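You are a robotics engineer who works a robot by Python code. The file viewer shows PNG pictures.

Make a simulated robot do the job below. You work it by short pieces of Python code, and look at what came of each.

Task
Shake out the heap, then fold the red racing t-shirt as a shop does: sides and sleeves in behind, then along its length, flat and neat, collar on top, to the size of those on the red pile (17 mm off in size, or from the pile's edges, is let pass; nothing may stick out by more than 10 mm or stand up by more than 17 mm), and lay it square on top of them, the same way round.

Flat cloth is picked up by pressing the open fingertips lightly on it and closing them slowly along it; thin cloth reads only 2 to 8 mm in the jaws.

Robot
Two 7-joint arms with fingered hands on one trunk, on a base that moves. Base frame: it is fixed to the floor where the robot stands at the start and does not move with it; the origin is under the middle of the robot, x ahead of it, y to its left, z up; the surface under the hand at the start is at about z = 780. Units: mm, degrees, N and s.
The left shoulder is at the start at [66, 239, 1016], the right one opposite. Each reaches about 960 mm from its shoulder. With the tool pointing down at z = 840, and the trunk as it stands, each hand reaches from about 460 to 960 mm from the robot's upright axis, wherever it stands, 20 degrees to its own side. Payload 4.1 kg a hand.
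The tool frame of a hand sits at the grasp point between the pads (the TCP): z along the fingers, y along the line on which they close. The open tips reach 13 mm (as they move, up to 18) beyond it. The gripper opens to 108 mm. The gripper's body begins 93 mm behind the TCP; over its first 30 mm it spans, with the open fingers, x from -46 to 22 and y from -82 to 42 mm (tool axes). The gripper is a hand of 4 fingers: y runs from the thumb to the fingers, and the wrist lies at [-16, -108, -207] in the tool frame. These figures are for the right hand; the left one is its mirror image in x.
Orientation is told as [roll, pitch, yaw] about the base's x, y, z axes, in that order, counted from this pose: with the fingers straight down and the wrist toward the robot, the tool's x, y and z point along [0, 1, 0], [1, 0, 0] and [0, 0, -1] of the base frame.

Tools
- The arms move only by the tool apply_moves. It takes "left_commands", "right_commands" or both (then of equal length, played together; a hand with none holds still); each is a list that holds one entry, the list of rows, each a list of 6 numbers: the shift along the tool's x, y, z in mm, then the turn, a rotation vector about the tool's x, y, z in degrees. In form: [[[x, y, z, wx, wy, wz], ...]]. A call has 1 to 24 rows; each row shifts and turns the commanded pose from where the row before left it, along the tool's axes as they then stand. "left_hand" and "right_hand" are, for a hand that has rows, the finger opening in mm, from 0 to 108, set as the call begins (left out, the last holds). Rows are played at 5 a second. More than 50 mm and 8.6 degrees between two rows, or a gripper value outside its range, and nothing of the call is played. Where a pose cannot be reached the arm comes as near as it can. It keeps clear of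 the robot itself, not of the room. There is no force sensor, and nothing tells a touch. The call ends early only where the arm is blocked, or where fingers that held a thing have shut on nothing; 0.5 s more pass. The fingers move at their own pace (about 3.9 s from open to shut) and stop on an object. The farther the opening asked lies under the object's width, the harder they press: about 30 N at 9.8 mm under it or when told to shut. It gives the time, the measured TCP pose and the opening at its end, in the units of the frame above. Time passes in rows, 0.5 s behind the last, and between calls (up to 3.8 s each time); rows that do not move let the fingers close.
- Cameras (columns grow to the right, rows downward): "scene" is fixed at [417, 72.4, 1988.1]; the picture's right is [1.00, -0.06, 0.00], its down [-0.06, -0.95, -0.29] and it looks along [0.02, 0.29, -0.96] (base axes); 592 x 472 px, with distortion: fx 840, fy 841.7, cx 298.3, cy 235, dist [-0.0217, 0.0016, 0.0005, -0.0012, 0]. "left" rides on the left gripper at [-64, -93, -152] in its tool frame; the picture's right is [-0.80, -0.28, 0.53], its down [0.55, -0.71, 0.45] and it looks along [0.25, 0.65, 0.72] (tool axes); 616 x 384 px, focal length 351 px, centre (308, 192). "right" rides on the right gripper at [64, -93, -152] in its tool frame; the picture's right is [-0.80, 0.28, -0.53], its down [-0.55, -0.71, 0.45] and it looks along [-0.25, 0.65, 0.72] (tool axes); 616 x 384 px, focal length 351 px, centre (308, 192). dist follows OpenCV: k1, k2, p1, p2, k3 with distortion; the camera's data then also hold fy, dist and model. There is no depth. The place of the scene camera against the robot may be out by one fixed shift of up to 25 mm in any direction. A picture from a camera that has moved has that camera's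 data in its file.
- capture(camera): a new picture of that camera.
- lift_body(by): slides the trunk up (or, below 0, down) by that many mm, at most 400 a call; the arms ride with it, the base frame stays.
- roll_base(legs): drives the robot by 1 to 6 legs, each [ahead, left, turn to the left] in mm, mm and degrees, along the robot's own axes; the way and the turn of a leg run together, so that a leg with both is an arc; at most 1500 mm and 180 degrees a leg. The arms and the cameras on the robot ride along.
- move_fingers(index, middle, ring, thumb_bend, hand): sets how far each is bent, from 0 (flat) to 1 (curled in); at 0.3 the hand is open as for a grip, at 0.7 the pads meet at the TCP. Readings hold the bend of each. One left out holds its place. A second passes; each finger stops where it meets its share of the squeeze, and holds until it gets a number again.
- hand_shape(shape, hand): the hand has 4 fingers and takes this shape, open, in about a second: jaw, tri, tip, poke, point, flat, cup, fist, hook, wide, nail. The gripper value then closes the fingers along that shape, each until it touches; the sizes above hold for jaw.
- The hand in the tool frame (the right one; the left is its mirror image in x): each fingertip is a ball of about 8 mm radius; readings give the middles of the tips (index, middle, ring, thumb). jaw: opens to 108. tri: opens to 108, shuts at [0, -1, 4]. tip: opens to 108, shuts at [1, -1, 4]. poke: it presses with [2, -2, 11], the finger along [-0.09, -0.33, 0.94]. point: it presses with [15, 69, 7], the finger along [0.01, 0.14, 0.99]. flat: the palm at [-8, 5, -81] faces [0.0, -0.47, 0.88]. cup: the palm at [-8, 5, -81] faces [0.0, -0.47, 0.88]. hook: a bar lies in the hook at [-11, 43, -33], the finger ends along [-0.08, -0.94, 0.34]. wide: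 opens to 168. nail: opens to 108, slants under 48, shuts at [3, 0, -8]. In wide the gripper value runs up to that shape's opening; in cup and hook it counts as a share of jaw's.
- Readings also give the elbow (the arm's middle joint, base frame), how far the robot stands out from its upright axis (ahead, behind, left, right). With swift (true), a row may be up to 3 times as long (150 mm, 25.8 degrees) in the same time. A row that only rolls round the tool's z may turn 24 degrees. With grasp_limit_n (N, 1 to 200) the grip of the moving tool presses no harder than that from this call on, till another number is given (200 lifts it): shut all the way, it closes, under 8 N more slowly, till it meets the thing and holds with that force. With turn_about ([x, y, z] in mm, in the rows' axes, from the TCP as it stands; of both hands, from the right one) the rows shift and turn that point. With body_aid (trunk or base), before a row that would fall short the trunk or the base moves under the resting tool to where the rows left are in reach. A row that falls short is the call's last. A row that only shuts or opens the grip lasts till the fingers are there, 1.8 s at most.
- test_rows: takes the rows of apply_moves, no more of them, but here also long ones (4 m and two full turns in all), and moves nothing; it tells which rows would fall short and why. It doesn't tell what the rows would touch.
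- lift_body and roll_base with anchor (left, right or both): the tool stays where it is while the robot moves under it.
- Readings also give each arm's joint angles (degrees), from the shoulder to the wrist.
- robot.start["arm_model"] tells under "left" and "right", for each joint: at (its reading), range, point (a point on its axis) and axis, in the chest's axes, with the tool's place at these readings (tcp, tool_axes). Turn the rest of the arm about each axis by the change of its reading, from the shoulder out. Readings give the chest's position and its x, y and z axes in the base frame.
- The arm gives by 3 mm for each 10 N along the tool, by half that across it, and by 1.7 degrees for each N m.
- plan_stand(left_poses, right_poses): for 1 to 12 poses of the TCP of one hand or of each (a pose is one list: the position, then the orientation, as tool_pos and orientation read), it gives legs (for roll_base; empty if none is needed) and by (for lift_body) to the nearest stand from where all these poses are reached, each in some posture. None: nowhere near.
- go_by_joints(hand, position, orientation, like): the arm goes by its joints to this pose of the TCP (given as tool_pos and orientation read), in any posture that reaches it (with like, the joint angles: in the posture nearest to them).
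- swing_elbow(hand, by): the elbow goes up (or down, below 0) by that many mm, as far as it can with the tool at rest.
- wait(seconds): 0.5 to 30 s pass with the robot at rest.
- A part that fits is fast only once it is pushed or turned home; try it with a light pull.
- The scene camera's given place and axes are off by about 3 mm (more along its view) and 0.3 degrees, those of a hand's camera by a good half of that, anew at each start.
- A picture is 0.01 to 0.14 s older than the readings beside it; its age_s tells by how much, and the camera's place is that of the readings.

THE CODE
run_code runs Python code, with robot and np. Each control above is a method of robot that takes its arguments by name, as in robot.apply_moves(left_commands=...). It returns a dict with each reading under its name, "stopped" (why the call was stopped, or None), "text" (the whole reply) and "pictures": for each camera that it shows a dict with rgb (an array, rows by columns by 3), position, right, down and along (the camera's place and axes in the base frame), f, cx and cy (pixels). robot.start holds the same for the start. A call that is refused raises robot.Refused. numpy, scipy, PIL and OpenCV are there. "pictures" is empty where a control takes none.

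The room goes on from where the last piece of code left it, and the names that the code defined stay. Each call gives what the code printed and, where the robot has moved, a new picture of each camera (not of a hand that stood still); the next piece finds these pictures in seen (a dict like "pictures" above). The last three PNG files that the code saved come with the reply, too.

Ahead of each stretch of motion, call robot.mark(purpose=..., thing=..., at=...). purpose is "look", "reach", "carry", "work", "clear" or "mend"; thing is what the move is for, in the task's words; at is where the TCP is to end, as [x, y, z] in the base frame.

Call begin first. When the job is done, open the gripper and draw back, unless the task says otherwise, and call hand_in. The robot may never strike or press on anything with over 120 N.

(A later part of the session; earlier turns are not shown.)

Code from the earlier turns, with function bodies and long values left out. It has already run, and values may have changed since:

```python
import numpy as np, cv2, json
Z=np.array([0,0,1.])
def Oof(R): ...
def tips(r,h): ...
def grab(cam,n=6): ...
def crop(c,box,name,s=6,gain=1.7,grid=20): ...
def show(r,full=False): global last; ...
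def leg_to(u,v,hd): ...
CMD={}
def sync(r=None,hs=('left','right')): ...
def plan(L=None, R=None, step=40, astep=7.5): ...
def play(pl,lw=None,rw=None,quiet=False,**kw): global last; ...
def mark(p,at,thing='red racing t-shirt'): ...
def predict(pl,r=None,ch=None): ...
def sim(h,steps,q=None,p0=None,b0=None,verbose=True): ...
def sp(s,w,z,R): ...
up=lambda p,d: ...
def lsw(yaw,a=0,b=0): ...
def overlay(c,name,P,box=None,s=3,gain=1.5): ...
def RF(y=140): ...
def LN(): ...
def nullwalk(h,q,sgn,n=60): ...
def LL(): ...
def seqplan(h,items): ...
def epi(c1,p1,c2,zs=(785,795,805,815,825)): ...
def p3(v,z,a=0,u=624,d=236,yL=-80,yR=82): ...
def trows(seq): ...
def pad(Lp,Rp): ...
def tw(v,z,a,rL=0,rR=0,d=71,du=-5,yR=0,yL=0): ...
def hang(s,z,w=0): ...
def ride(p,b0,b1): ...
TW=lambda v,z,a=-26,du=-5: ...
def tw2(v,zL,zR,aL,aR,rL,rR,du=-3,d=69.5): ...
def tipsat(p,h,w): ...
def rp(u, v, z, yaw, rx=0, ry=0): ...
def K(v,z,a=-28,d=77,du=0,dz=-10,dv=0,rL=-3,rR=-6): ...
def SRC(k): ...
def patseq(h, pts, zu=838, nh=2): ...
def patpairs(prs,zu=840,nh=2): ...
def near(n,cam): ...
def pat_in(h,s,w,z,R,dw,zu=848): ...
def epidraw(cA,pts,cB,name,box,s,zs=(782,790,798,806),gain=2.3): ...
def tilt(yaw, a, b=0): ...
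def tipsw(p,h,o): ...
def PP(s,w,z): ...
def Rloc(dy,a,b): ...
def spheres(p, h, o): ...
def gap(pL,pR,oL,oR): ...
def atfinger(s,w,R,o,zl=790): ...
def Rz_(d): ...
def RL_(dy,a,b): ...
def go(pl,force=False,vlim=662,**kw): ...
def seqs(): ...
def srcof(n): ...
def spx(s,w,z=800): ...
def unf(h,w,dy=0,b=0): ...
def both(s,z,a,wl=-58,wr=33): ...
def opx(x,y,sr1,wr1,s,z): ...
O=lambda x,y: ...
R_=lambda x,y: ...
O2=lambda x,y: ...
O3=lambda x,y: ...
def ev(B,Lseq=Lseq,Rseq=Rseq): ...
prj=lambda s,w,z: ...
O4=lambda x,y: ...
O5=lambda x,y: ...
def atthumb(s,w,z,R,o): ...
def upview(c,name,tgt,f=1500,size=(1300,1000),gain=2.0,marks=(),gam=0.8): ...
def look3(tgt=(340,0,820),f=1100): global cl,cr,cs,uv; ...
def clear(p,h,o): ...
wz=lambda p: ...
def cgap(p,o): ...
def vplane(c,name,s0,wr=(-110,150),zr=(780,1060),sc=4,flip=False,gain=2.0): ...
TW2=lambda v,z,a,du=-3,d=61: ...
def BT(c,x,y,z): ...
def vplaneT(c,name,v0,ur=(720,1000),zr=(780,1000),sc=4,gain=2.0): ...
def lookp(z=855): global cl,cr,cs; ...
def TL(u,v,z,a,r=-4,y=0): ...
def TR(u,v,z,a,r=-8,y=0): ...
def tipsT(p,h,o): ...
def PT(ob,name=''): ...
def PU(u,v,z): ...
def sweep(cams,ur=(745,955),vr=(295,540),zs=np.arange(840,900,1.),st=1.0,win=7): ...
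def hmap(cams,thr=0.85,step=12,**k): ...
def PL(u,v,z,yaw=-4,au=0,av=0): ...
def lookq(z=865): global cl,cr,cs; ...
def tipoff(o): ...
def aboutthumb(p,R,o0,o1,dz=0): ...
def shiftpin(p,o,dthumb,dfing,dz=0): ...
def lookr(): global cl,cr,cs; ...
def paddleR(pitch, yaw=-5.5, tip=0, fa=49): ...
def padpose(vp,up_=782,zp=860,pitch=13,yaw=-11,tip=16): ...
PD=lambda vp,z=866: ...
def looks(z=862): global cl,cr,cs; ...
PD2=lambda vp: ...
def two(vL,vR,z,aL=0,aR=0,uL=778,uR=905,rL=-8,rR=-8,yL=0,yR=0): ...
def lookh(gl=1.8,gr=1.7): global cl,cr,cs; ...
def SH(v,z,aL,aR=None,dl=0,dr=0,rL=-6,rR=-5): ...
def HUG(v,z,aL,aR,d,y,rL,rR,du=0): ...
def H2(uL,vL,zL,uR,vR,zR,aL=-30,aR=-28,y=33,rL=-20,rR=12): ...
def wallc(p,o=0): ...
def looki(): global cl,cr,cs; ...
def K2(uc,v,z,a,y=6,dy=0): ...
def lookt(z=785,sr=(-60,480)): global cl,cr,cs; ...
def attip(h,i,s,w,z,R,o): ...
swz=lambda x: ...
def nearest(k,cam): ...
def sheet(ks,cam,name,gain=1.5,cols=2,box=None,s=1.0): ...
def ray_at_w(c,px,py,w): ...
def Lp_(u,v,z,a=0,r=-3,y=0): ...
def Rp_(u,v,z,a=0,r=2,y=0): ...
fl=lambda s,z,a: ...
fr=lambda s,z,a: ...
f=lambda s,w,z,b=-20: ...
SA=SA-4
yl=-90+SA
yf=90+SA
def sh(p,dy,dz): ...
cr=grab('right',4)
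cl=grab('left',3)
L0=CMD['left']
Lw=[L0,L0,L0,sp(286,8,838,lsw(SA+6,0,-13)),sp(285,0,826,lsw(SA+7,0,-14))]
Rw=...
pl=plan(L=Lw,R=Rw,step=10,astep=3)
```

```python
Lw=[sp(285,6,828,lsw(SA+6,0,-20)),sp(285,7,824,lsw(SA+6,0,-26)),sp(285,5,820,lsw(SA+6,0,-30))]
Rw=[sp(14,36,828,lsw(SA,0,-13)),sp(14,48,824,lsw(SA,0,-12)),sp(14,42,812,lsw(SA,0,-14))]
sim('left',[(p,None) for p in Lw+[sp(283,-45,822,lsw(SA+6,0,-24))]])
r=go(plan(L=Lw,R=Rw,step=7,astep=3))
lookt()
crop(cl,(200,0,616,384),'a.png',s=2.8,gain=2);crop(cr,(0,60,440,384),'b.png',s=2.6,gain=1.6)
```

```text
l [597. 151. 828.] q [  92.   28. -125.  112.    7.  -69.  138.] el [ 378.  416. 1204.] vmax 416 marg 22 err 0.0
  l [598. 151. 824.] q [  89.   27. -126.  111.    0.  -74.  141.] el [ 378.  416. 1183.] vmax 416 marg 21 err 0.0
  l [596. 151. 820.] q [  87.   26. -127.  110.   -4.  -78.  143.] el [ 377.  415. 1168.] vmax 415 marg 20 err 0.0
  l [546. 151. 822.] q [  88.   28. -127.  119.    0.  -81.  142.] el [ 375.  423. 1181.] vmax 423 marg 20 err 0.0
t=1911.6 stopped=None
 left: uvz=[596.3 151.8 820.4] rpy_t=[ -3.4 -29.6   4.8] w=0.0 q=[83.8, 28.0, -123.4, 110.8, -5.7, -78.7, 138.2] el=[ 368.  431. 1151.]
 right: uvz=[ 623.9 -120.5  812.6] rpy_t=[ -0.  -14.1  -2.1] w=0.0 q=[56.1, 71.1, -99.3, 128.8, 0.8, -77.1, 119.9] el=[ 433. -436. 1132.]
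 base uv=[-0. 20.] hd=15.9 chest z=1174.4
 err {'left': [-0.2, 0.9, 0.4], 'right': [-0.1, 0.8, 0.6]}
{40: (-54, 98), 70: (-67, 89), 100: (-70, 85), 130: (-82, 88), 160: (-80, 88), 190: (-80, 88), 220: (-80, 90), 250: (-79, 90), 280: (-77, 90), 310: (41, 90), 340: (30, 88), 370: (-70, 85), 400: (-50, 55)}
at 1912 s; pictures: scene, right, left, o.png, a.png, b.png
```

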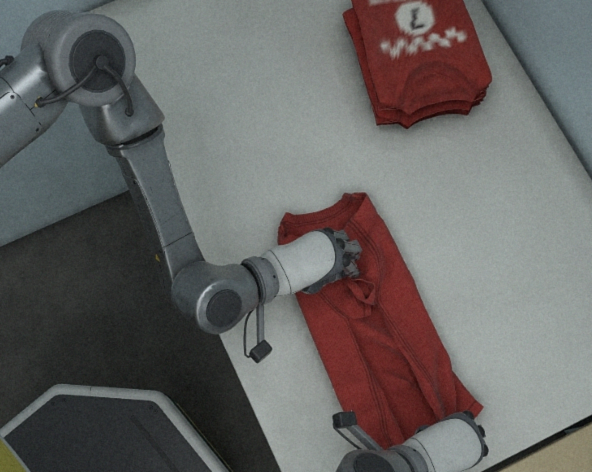

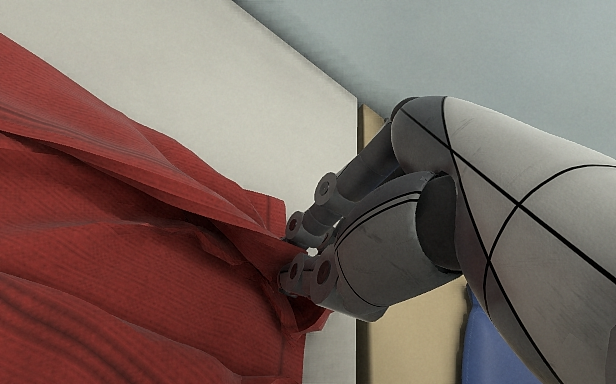

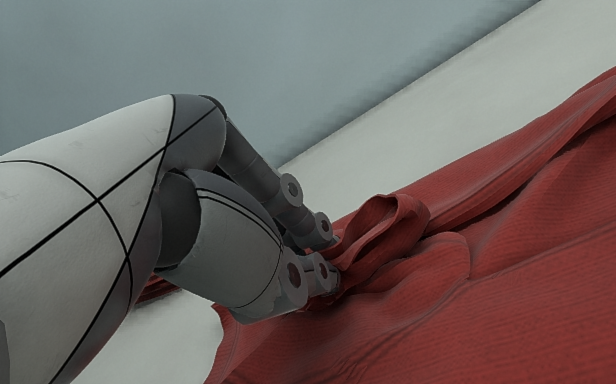

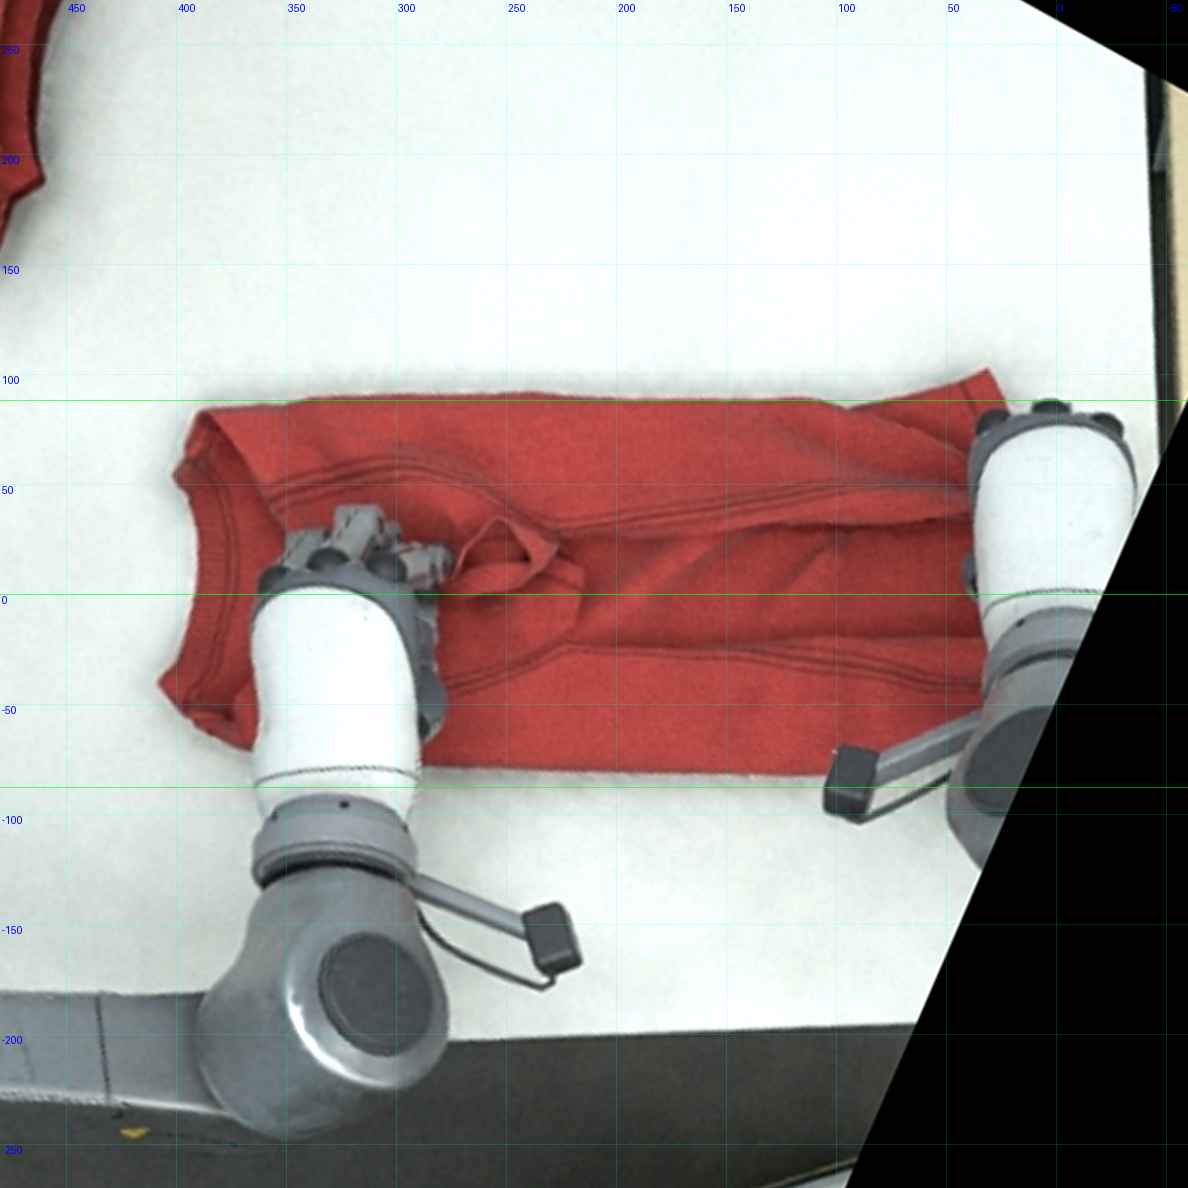

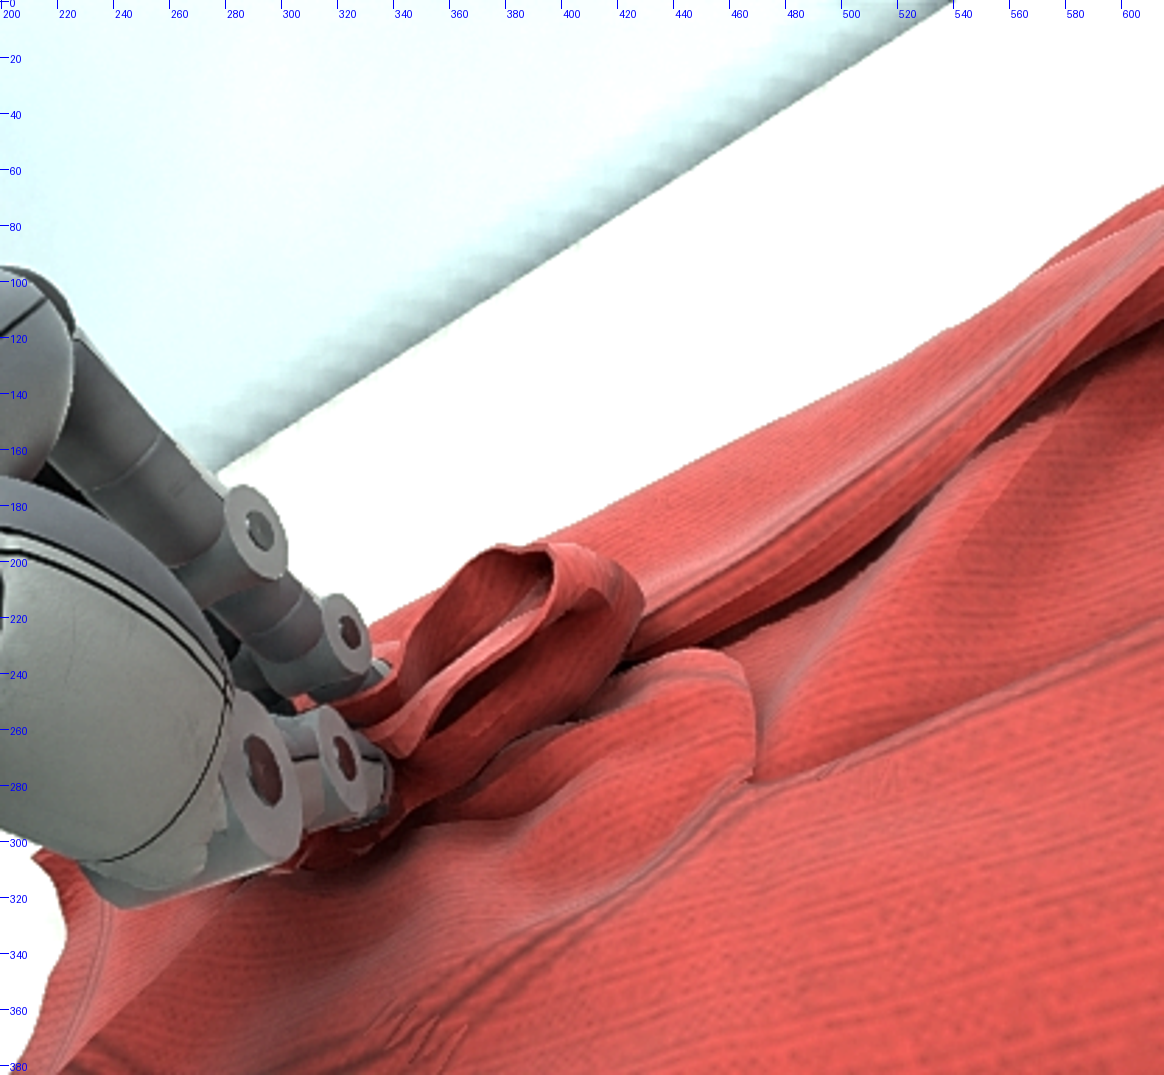

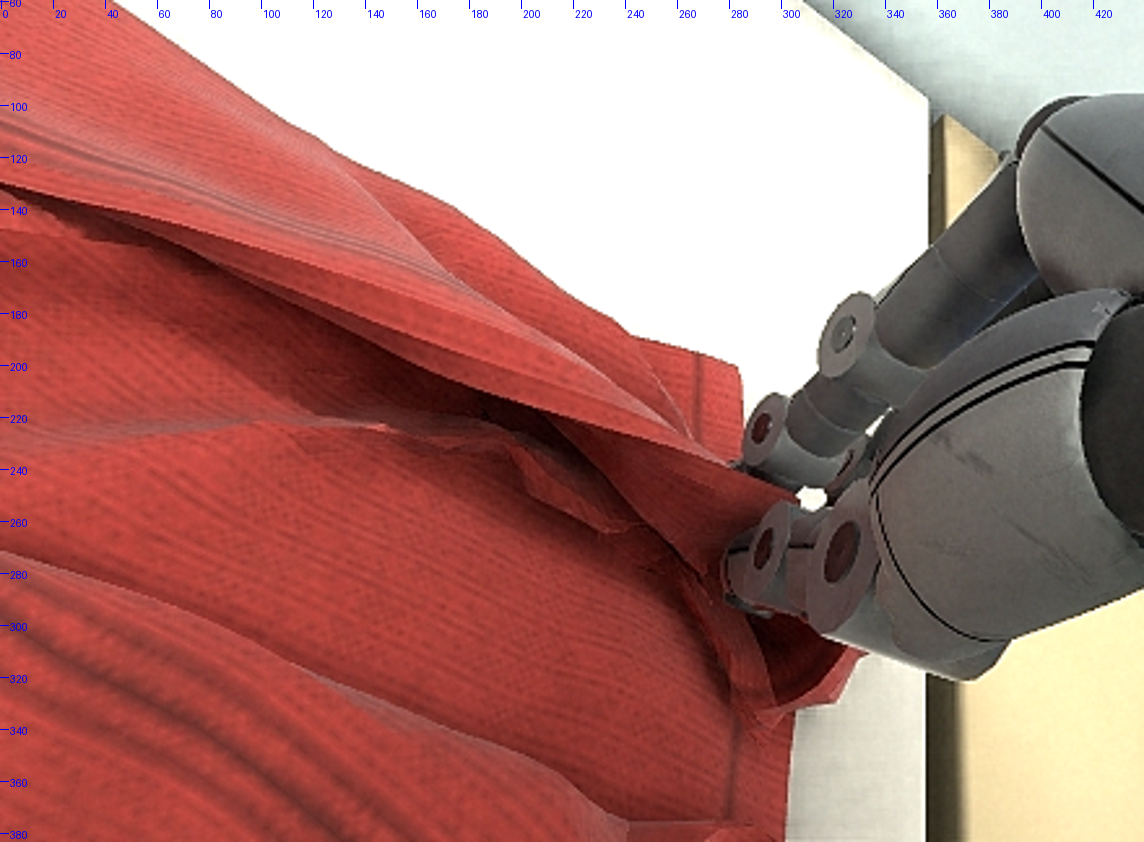

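```python
f=lambda w,z,b:sp(283,w,z,lsw(SA+6,0,b))
Lw=[f(2,820,-28),f(-2,820,-25),f(-6,820,-21),f(-10,819,-17),f(-15,818,-13),f(-22,817,-9),f(-31,817,-6),f(-41,817,-5),f(-51,818,-5),f(-59,826,-5),f(-64,843,-5),f(-66,864,-5)]
g=lambda w,z,b=-14:sp(14,w,z,lsw(SA,0,b))
Rw=[g(39,813),g(36,813),g(33,814),g(30,814,-13),g(27,815,-12),g(24,816,-11),g(21,818,-10),g(19,823,-9),g(18,833,-8),g(18,846,-7),g(19,858,-6),g(22,868,-5)]
mark('clear',Lw[-1])
r=go({'left':Lw,'right':Rw},lw=28,rw=28,quiet=True)
HL=sp(200,-150,895,lsw(SA-62,-4,-8));HR=sp(-25,110,885,lsw(SA+80,-6,0))
pl=plan(L=[HL],R=[HR],step=24,astep=6.5);predict(pl)
mark('reach',HL,thing='hem corners of the red racing t-shirt')
r=go(pl,vlim=645)
lookt()
crop(cl,(200,0,616,384),'a.png',s=2.8,gain=2);crop(cr,(0,0,440,384),'b.png',s=2.6,gain=1.6)
```

```text
left q [ 108.   35. -127.  129.    6.  -28.   92.] elbow [ 357.  416. 1324.] vmax 444.0 zmin 1256.0 err 0.0
right q [ 101.   74. -147.   94.   23.   32.   58.] elbow [ 451. -399. 1304.] vmax -399.0 zmin 1191.0 err 0.0
t=1918.5 stopped=None
 left: uvz=[439.6  71.3 893.9] rpy_t=[  8.8  -0.2 -64.1] w=28.4 q=[108.1, 34.5, -126.1, 129.3, 6.8, -28.1, 90.9] el=[ 354.  420. 1323.]
 right: uvz=[ 690.4 -162.6  885. ] rpy_t=[ 0.9 -6.  77.9] w=28.8 q=[100.4, 74.5, -146.3, 94.9, 21.6, 31.3, 58.4] el=[ 445. -401. 1306.]
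 base uv=[-0. 20.] hd=15.9 chest z=1175.1
 err {'left': [1.0, -0.0, -1.1], 'right': [-0.2, 0.0, 0.0]}
{10: (-71, 59), 40: (-70, 99), 70: (-74, 90), 100: (-81, 85), 130: (-82, 89), 160: (-80, 90), 190: (-80, 89), 220: (-80, 90), 250: (-79, 91), 280: (-78, 90), 310: (-76, 90), 340: (-75, 89), 370: (-70, 86), 400: (-50, 55)}
at 1919 s; pictures: scene, right, left, o.png, a.png, b.png
```

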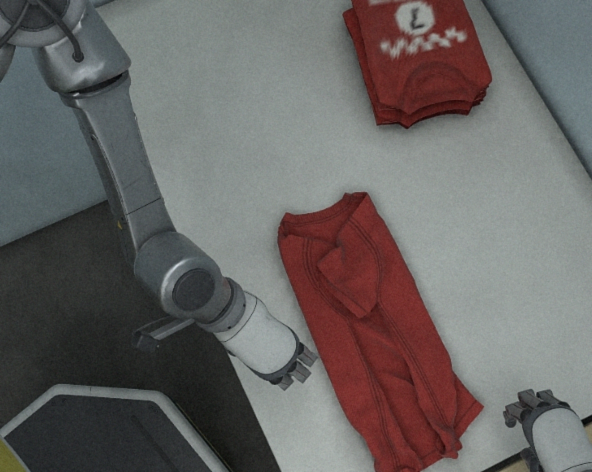

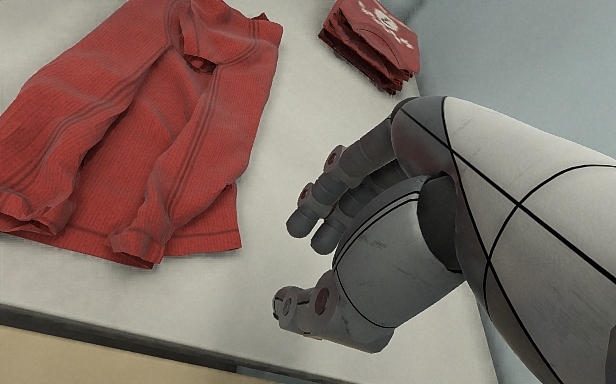

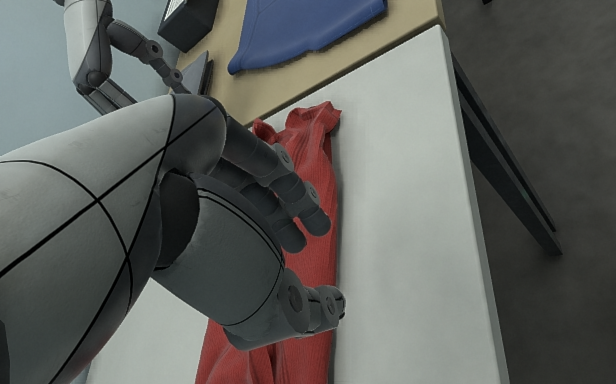

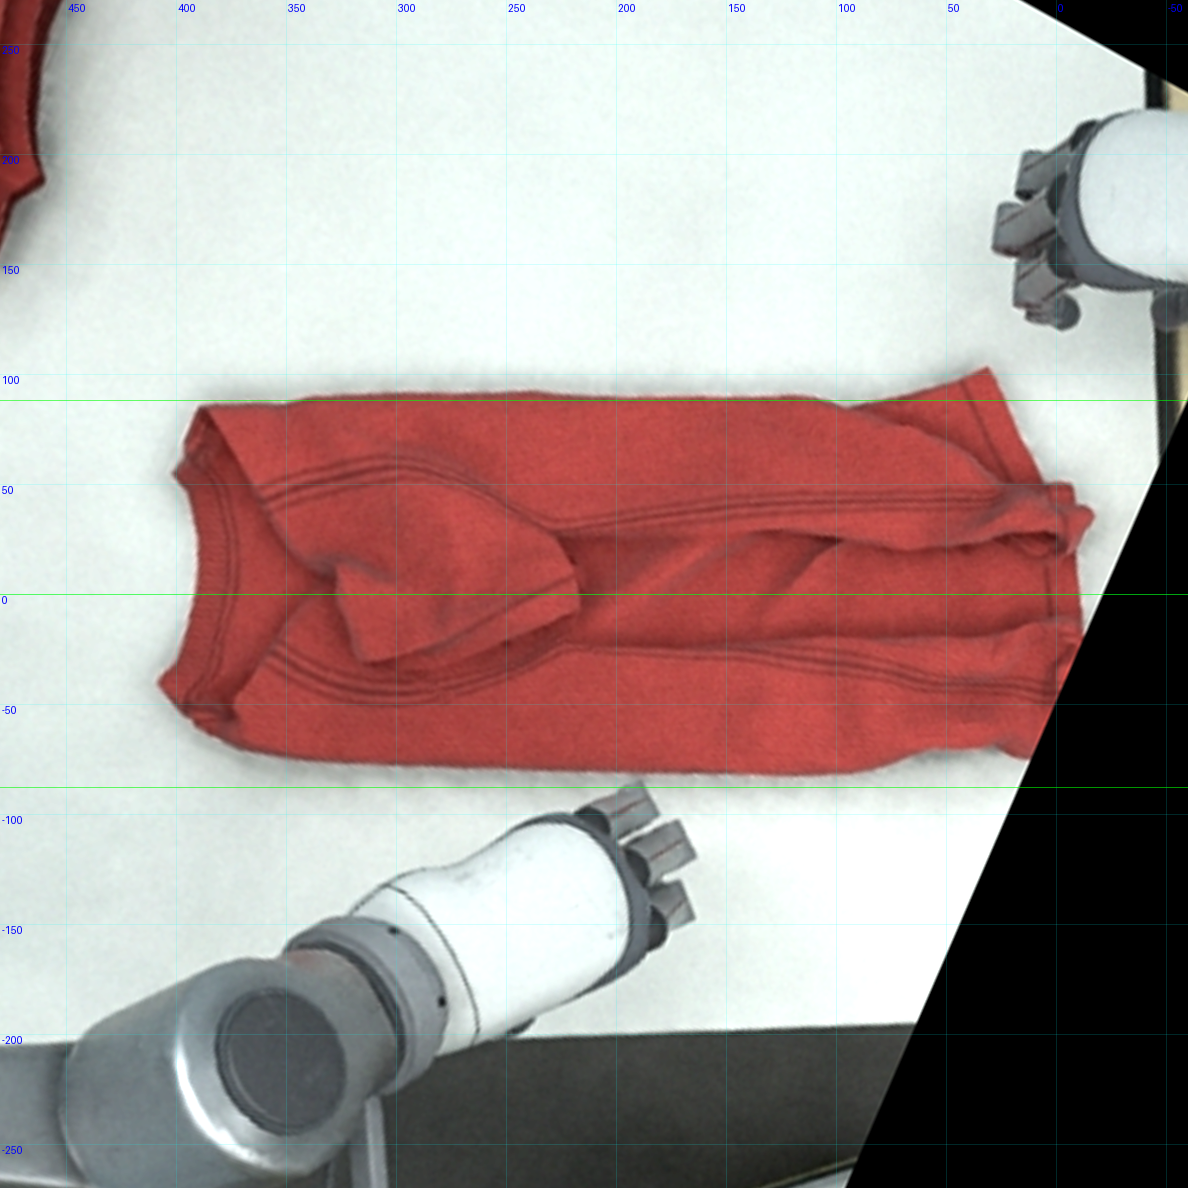

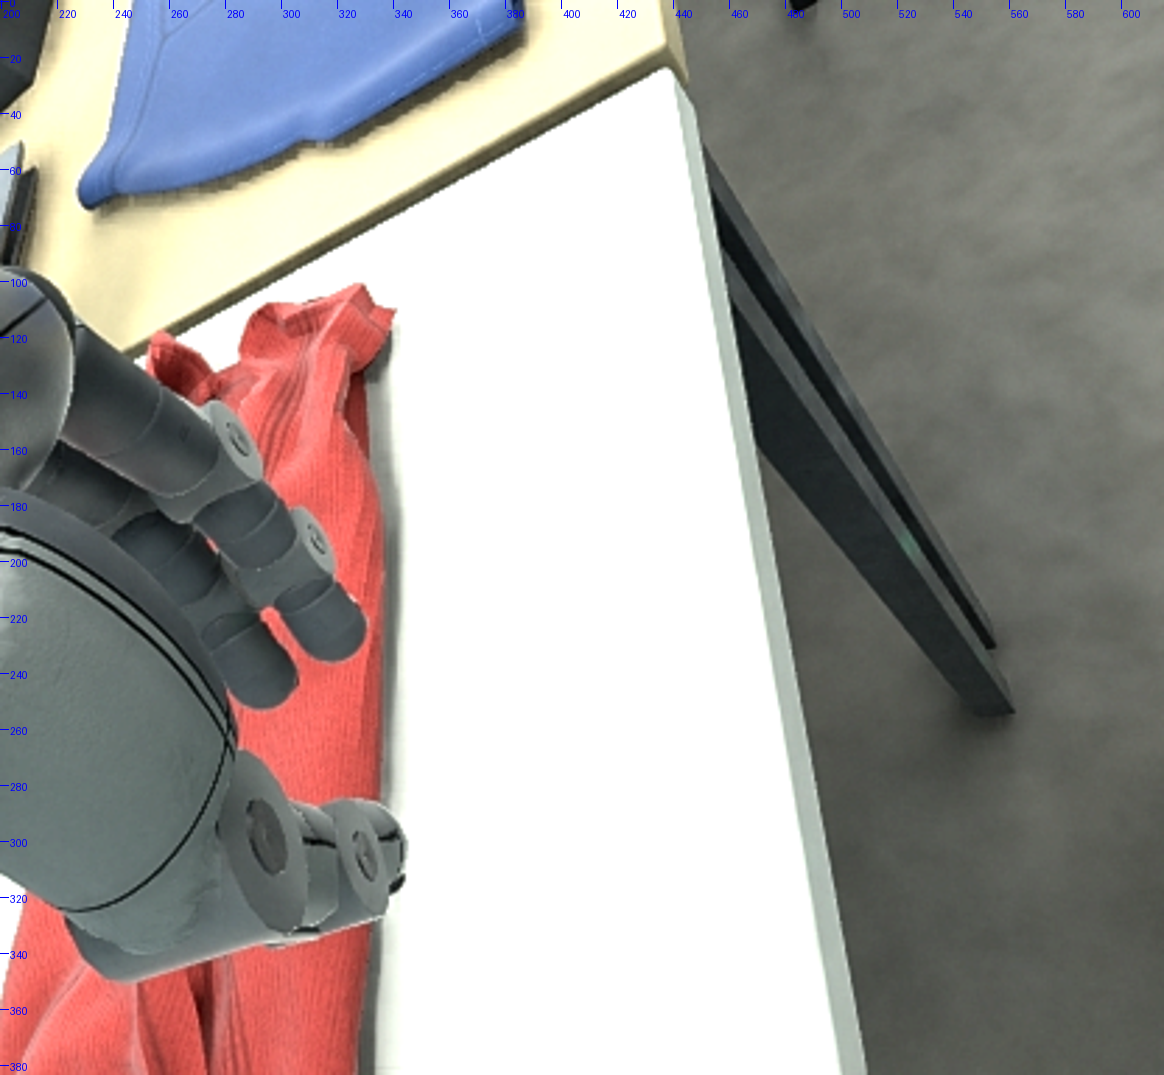

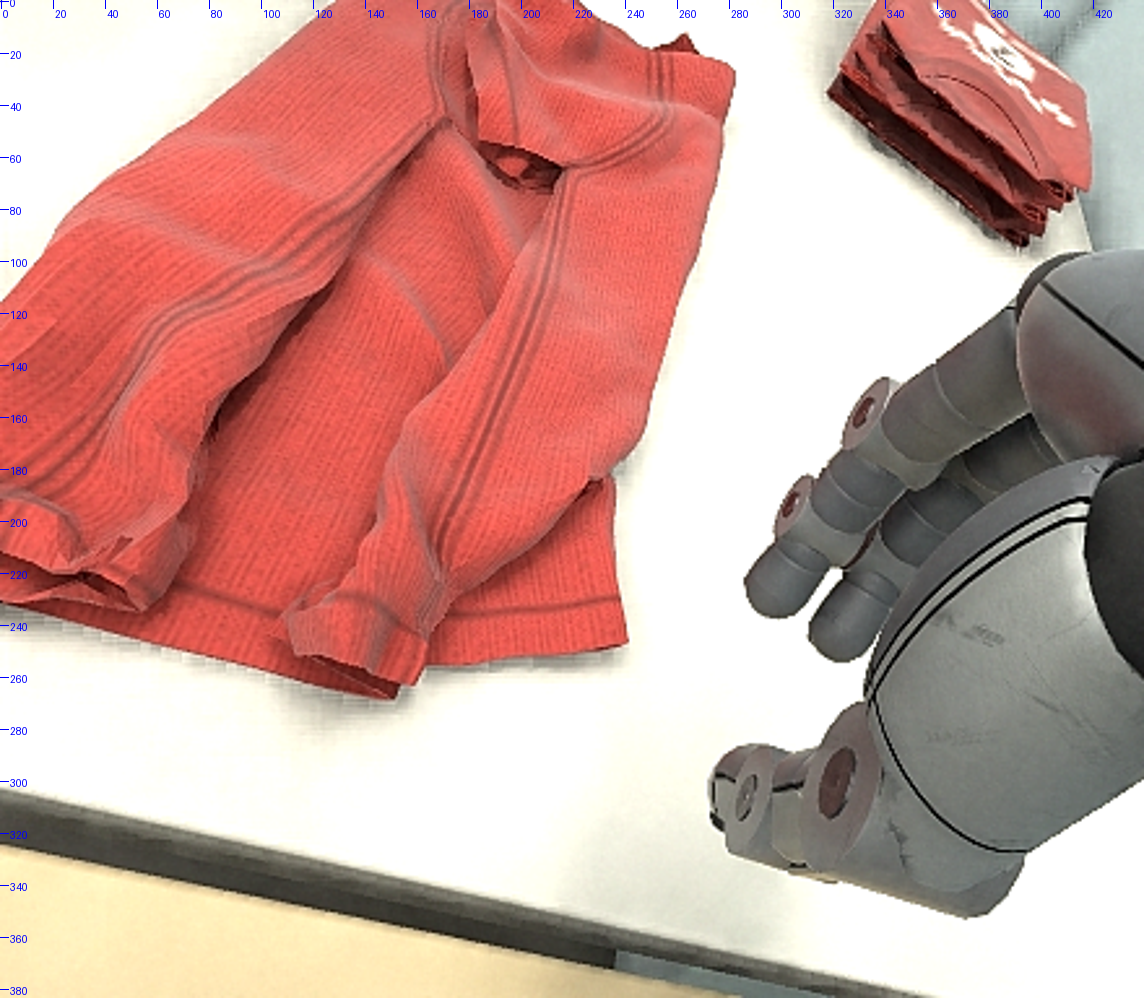

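```python
fL=lambda s,z,a=0,w=-52,b=-3,y=0:sp(s,w,z,lsw(yl+y,a,b))
fR=lambda s,z,a=0,w=52,b=2,y=0:sp(s,w,z,lsw(yf+y,a,b))
Ls=[fL(0,850),fL(10,792,1),fL(110,912,3),fL(250,900,10),fL(345,820,25),fL(400,816,-10),fL(375,798,14),fL(362,800,30),fL(330,900,15),fL(270,1000,0)]
Rs_=[fR(5,850,-8),fR(20,792,-9),fR(110,912,1),fR(250,900,10),fR(335,820,24),fR(400,816,-10),fR(375,798,14),fR(362,800,30),fR(330,900,15),fR(270,1000,0)]
for B in [(0,20,16,1175),(30,25,16,1175),(50,25,16,1175),(50,0,22,1175),(70,0,22,1175),(60,40,16,1175),(40,40,15,1235)]:
    o=[]
    for h,S_ in (('left',Ls),('right',Rs_)):
        q,res=sim(h,[(None,B)]+[(p,None) for p in S_],verbose=False);res=np.array(res)
        o.append((h[0],float(res[:,0].max().round(1)),float(res[:,1].max().round(0)),res[:,2].round(0).astype(int).tolist()))
    print(B,*o,sep='\n    ')
```

```text
(0, 20, 16, 1175)
    ('l', 0.0, 526.0, [16, 21, 20, 22, 23, 26, 7, 13, 27, 23, 15])
    ('r', 0.0, 8.0, [1, 3, 12, 0, 0, 0, 7, 8, 0, 7, 15])
(30, 25, 16, 1175)
    ('l', 0.0, 548.0, [11, 17, 22, 23, 24, 27, 7, 13, 28, 24, 15])
    ('r', 0.0, 12.0, [0, 2, 13, 0, 0, 0, 7, 8, 0, 6, 14])
(50, 25, 16, 1175)
    ('l', 0.0, 560.0, [8, 14, 23, 24, 25, 28, 7, 13, 29, 25, 15])
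    ('r', 0.0, 15.0, [0, 2, 14, 0, 0, 0, 7, 8, 0, 6, 13])
(50, 0, 22, 1175)
    ('l', 0.0, 528.0, [11, 17, 21, 24, 25, 27, 8, 13, 27, 24, 17])
    ('r', 0.0, 12.0, [0, 3, 19, 0, 0, 0, 6, 9, 0, 5, 12])
(70, 0, 22, 1175)
    ('l', 0.0, 539.0, [8, 14, 22, 25, 25, 27, 8, 13, 27, 24, 17])
    ('r', 0.0, 16.0, [0, 4, 22, 0, 1, 0, 6, 8, 0, 5, 11])
(60, 40, 16, 1175)
    ('l', 0.0, 577.0, [7, 13, 23, 25, 25, 28, 7, 13, 30, 25, 16])
    ('r', 0.0, 22.0, [0, 2, 15, 0, 1, 0, 7, 8, 0, 5, 12])
(40, 40, 15, 1235)
    ('l', 0.0, 558.0, [14, 21, 20, 22, 25, 30, 9, 16, 32, 27, 17])
    ('r', 0.0, 20.0, [3, 9, 17, 1, 0, 0, 7, 9, 0, 6, 15])
at 1919 s; pictures: none, as the robot has not moved
```

```python
mark('reach',fL(10,792),thing='hem of the red racing t-shirt')
r=robot.swing_elbow(hand='right',by=-130);last=r
r=robot.swing_elbow(hand='left',by=-90);show(r)
sim('left',[(None,(30,25,16,1175))]+[(p,None) for p in Ls]);sim('right',[(None,(30,25,16,1175))]+[(p,None) for p in Rs_]);
```

```text
t=1921.4 stopped=None
 left: uvz=[439.4  71.9 894. ] rpy_t=[  8.7   0.  -64. ] w=28.4 q=[92.6, 39.4, -108.7, 133.4, 28.3, -40.4, 61.4] el=[ 346.  474. 1239.]
 right: uvz=[ 691.  -162.1  885.3] rpy_t=[ 0.9 -5.9 77.9] w=28.8 q=[56.4, 79.7, -78.4, 83.3, -38.2, 43.6, 103.5] el=[ 409. -466. 1179.]
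 base uv=[-0. 20.] hd=15.9 chest z=1175.6
  l [439.  71. 895.] q [  91.   38. -108.  137.   25.  -45.   64.] el [ 377.  479. 1228.] vmax 479 marg 7 err 0.0
  l [ 530. -132.  850.] q [ 115.   -1. -126.   91.   53.   10.   51.] el [ 417.  192. 1294.] vmax 446 marg 13 err 0.0
  l [ 530. -122.  792.] q [ 105.   -1. -126.   88.   50.    7.   46.] el [ 431.  214. 1233.] vmax 214 marg 21 err 0.0
  l [533. -22. 912.] q [ 117.   18. -127.  105.   48.   13.   47.] el [ 406.  304. 1349.] vmax 304 marg 20 err 0.0
  l [538. 118. 900.] q [ 109.   35. -134.  108.   41.   24.   37.] el [ 379.  429. 1330.] vmax 429 marg 13 err 0.0
  l [542. 213. 820.] q [  91.   41. -136.   94.   37.   45.   25.] el [ 360.  503. 1223.] vmax 503 marg 11 err 0.0
  l [544. 268. 816.] q [ 107.   35. -147.  100.   18.   22.   50.] el [ 378.  444. 1312.] vmax 492 marg 0 err 0.0
  l [543. 243. 798.] q [  90.   43. -134.   92.   22.   36.   37.] el [ 351.  515. 1220.] vmax 515 marg 5 err 0.0
  l [542. 230. 800.] q [  81.   44. -127.   86.   26.   50.   31.] el [ 339.  530. 1166.] vmax 530 marg 17 err 0.0
  l [541. 198. 900.] q [ 101.   46. -133.  102.   23.   34.   44.] el [ 344.  504. 1297.] vmax 525 marg 14 err 0.0
  l [ 539.  138. 1000.] q [ 126.   37. -140.  108.   24.   30.   61.] el [ 338.  399. 1427.] vmax 477 marg 7 err 0.0
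  r [ 691. -163.  885.] q [ 54.  83. -78.  89. -38.  41. 104.] el [ 423. -474. 1185.] vmax -474 marg 55 err 0.0
  r [ 634. -131.  850.] q [ 49.  81. -77.  94. -38.  41.  96.] el [ 421. -475. 1163.] vmax -475 marg 50 err 0.0
  r [ 634. -116.  792.] q [ 45.  75. -77.  90. -37.  38.  91.] el [ 430. -461. 1121.] vmax -461 marg 54 err 0.0
  r [637. -26. 912.] q [ 73.  73. -89.  96. -55.  42. 128.] el [ 489. -403. 1212.] vmax -403 marg 44 err 0.0
  r [642. 114. 900.] q [ 86.  50. -97.  84. -64.  45. 147.] el [ 556. -255. 1223.] vmax -255 marg 25 err 0.0
  r [645. 199. 820.] q [  87.   26. -103.   60.  -64.   53.  150.] el [ 558. -103. 1180.] vmax -103 marg 21 err 0.0
  r [647. 264. 816.] q [ 69.  32. -85.  67. -60.  30. 132.] el [ 550. -179. 1085.] vmax -125 marg 24 err 0.0
  r [647. 239. 798.] q [ 82.  25. -98.  58. -64.  46. 146.] el [ 556. -106. 1144.] vmax -106 marg 26 err 0.0
  r [646. 226. 800.] q [  86.   17. -104.   47.  -64.   60.  149.] el [ 541.  -46. 1155.] vmax -46 marg 23 err 0.0
  r [645. 194. 900.] q [ 90.  36. -97.  71. -64.  51. 152.] el [ 564. -160. 1219.] vmax -105 marg 20 err 0.0
  r [ 643.  134. 1000.] q [ 87.  55. -87.  88. -59.  46. 146.] el [ 546. -284. 1245.] vmax -204 marg 21 err 0.0
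at 1921 s; pictures: scene
```

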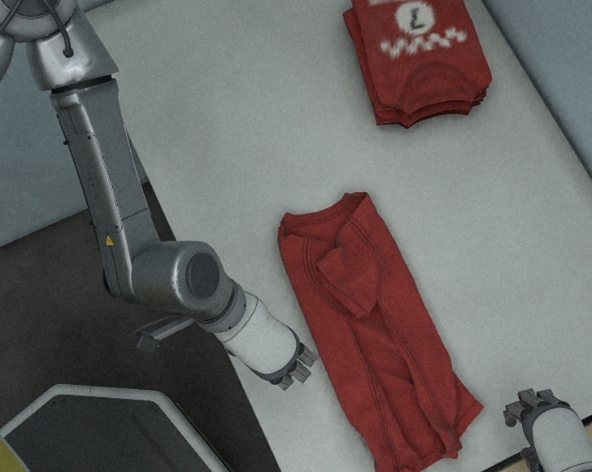

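```python
H=fL(8,886,0,-62,-4)
r=robot.go_by_joints(hand='left',position=H[0].tolist(),orientation=Oof(H[1]).tolist(),like=[97,4,-97,72,-62,36,144]);last=r
r=robot.roll_base(legs=[leg_to(30,25,16)]);last=r;sync()
PL=fL(4,791.8,1,-50,-3);PR=fR(8,792.5,-7,52,1)
pl=plan(L=[up(PL,45)],R=[up(PR,45)],step=20,astep=5);predict(pl);print(min(gap(a,b,40,46)[0] for a,b in zip(pl['left'],pl['right'])))
r=go(pl,lw=38,rw=46)
cl=grab('left',4);cr=grab('right',4)
overlay(cl,'a.png',tips(last,'left')-Z*45,box=(230,170,490,384),s=4.4,gain=2)
overlay(cr,'b.png',tips(last,'right')-Z*45,box=(110,150,400,384),s=4,gain=1.6)
```

```text
left q [ 86.   6. -93.  71. -67.  36. 138.] elbow [ 437.  286. 1134.] vmax 292.0 zmin 1134.0 err 0.0
right q [ 50.  81. -78.  96. -41.  38.  98.] elbow [ 429. -478. 1156.] vmax -465.0 zmin 1156.0 err 0.0
34
t=1927.6 stopped=None
 left: uvz=[ 530.1 -128.9  837.7] rpy_t=[  3.1  -1.2 -92.1] w=36.7 q=[86.4, 6.2, -93.0, 71.6, -67.2, 35.5, 138.3] el=[ 432.  288. 1137.]
 right: uvz=[ 632.5 -128.2  838.2] rpy_t=[ 0.8 -6.9 88.1] w=44.6 q=[49.5, 81.2, -77.7, 96.2, -40.9, 38.4, 97.8] el=[ 422. -476. 1161.]
 base uv=[32. 27.] hd=16.1 chest z=1171.4
 err {'left': [-1.6, -0.8, 0.9], 'right': [-1.3, -0.6, 0.7]}
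at 1928 s; pictures: scene, right, left, a.png, b.png
```

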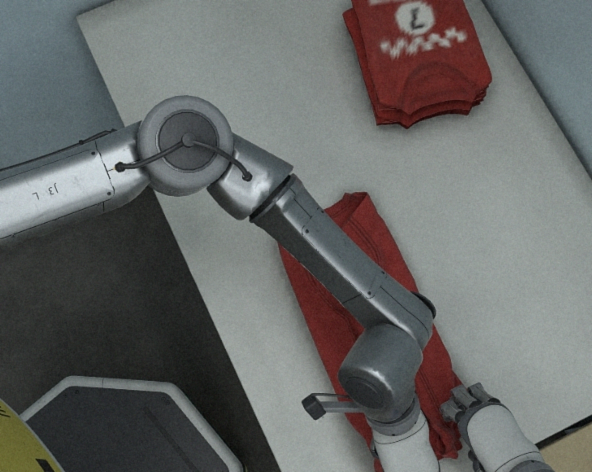

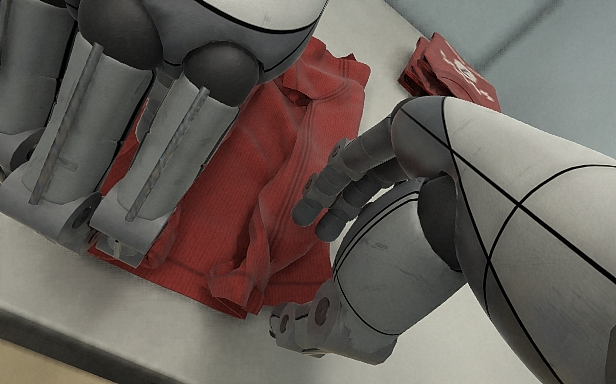

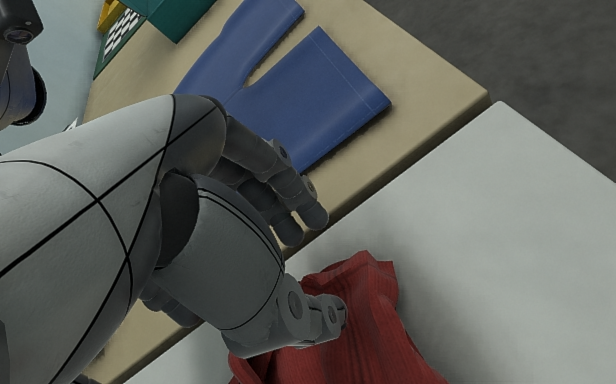

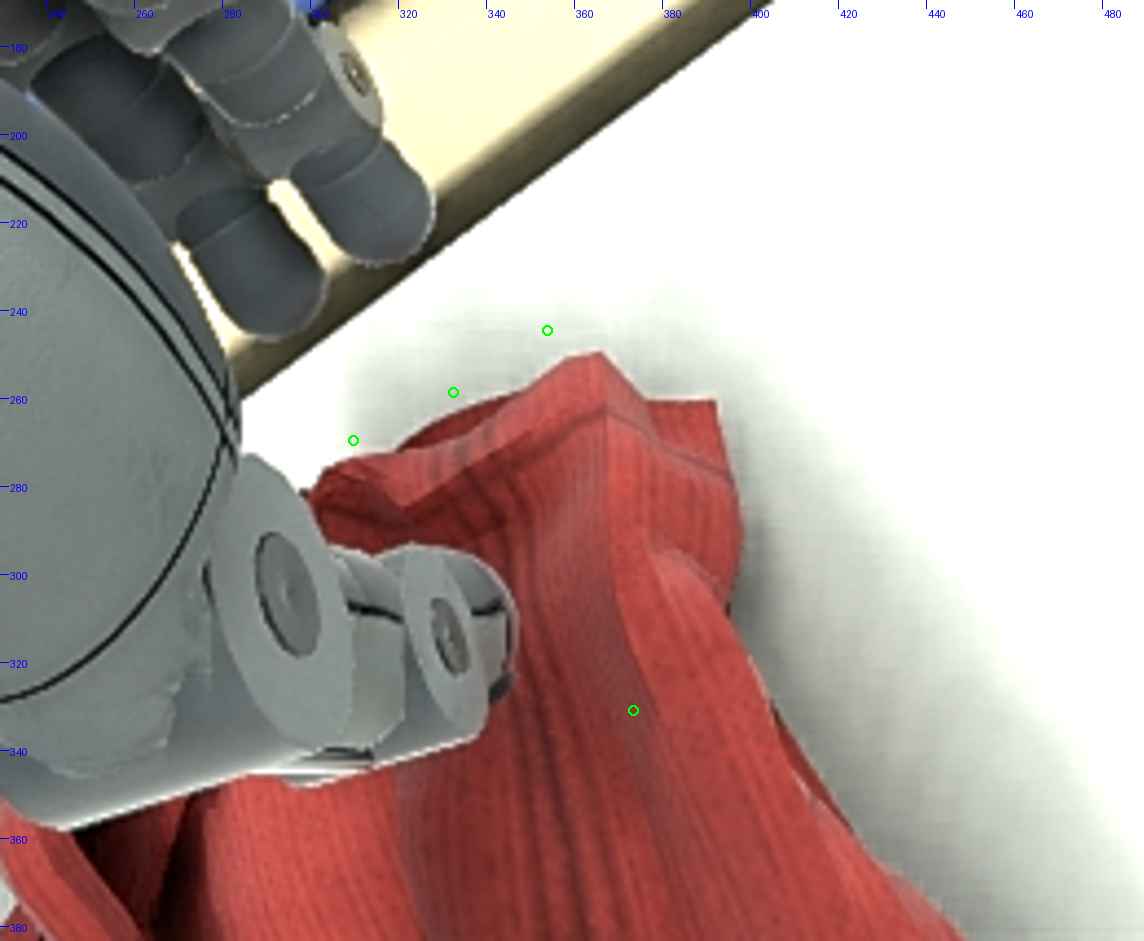

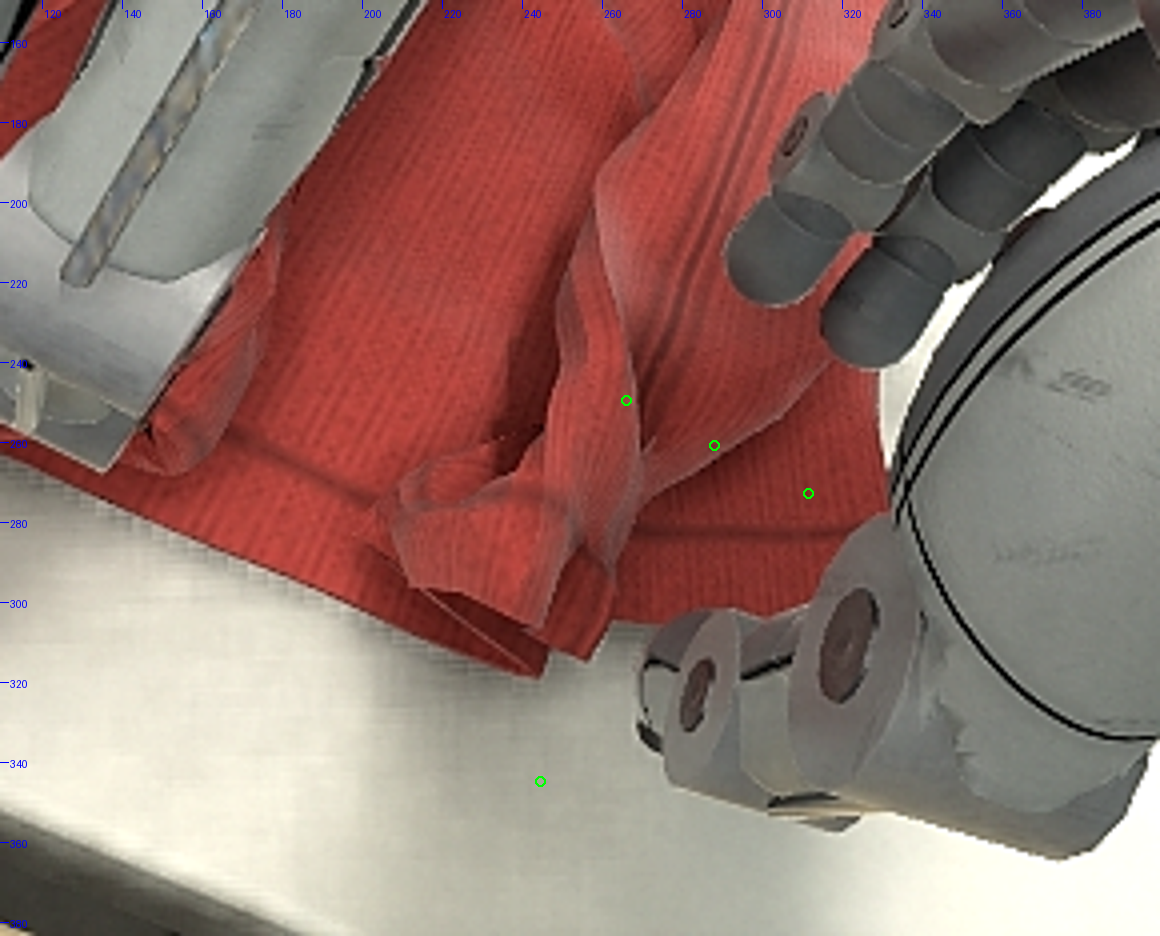

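```python
PL=fL(2,791.8,0,-50,-3);PR=fR(7,792.8,-8,48,1)
print(tipsw(PL,'left',42),tipsw(PR,'right',46))
go(plan(L=[up(PL,24),up(PL,12),PL],R=[up(PR,24),up(PR,12),PR],step=[11,7,4]),lw=42,rw=46,quiet=True)
PL2=fL(15,791.8,-1,-50,-3);PR2=fR(23,791.4,-10,48,1)
pl=plan(L=[PL2],R=[PR2],step=2);pl={h:pl[h]+[pl[h][-1]]*3 for h in pl}
r=play(pl,lw=0,rw=0,quiet=True)
Lw=[fL(18,806,0,-50,-4),fL(27,834,0,-50,-4)];Rw=[fR(25,806,-7,48,2),fR(33,834,-3,48,3)]
mark('work',fR(340,820))
r=go(plan(L=Lw,R=Rw,step=[7,11]))
cl=grab('left',3);cr=grab('right',3);cs=grab('scene',4)
crop(cl,(200,130,490,384),'a.png',s=3.6,gain=1.9);crop(cr,(60,130,400,384),'b.png',s=3.4,gain=1.6);crop(cs,(360,330,560,472),'c.png',s=5,gain=2)
```

```text
[[-27.0, -59.0, 787.3], [-27.0, -40.0, 788.3], [-27.0, -22.0, 793.3], [31.0, -48.0, 789.3]] [[38.0, 39.0, 793.3], [38.0, 58.0, 793.0], [38.0, 76.0, 796.6], [-23.0, 50.0, 785.9]]
t=1934.1 stopped=None
 left: uvz=[ 531.2 -106.   834.8] rpy_t=[  3.9   0.1 -92.1] w=0.0 q=[87.0, 8.8, -94.4, 74.4, -68.1, 34.8, 139.0] el=[ 433.  304. 1145.]
 right: uvz=[ 629.9 -103.6  835.1] rpy_t=[ 2.9 -3.  87.9] w=0.0 q=[56.4, 78.2, -83.1, 95.8, -46.8, 38.7, 107.5] el=[ 445. -455. 1166.]
 base uv=[32. 27.] hd=16.1 chest z=1171.4
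 err {'left': [-1.3, -1.0, 0.8], 'right': [-0.8, -1.1, 1.1]}
at 1935 s; pictures: scene, right, left, a.png, b.png, c.png
```

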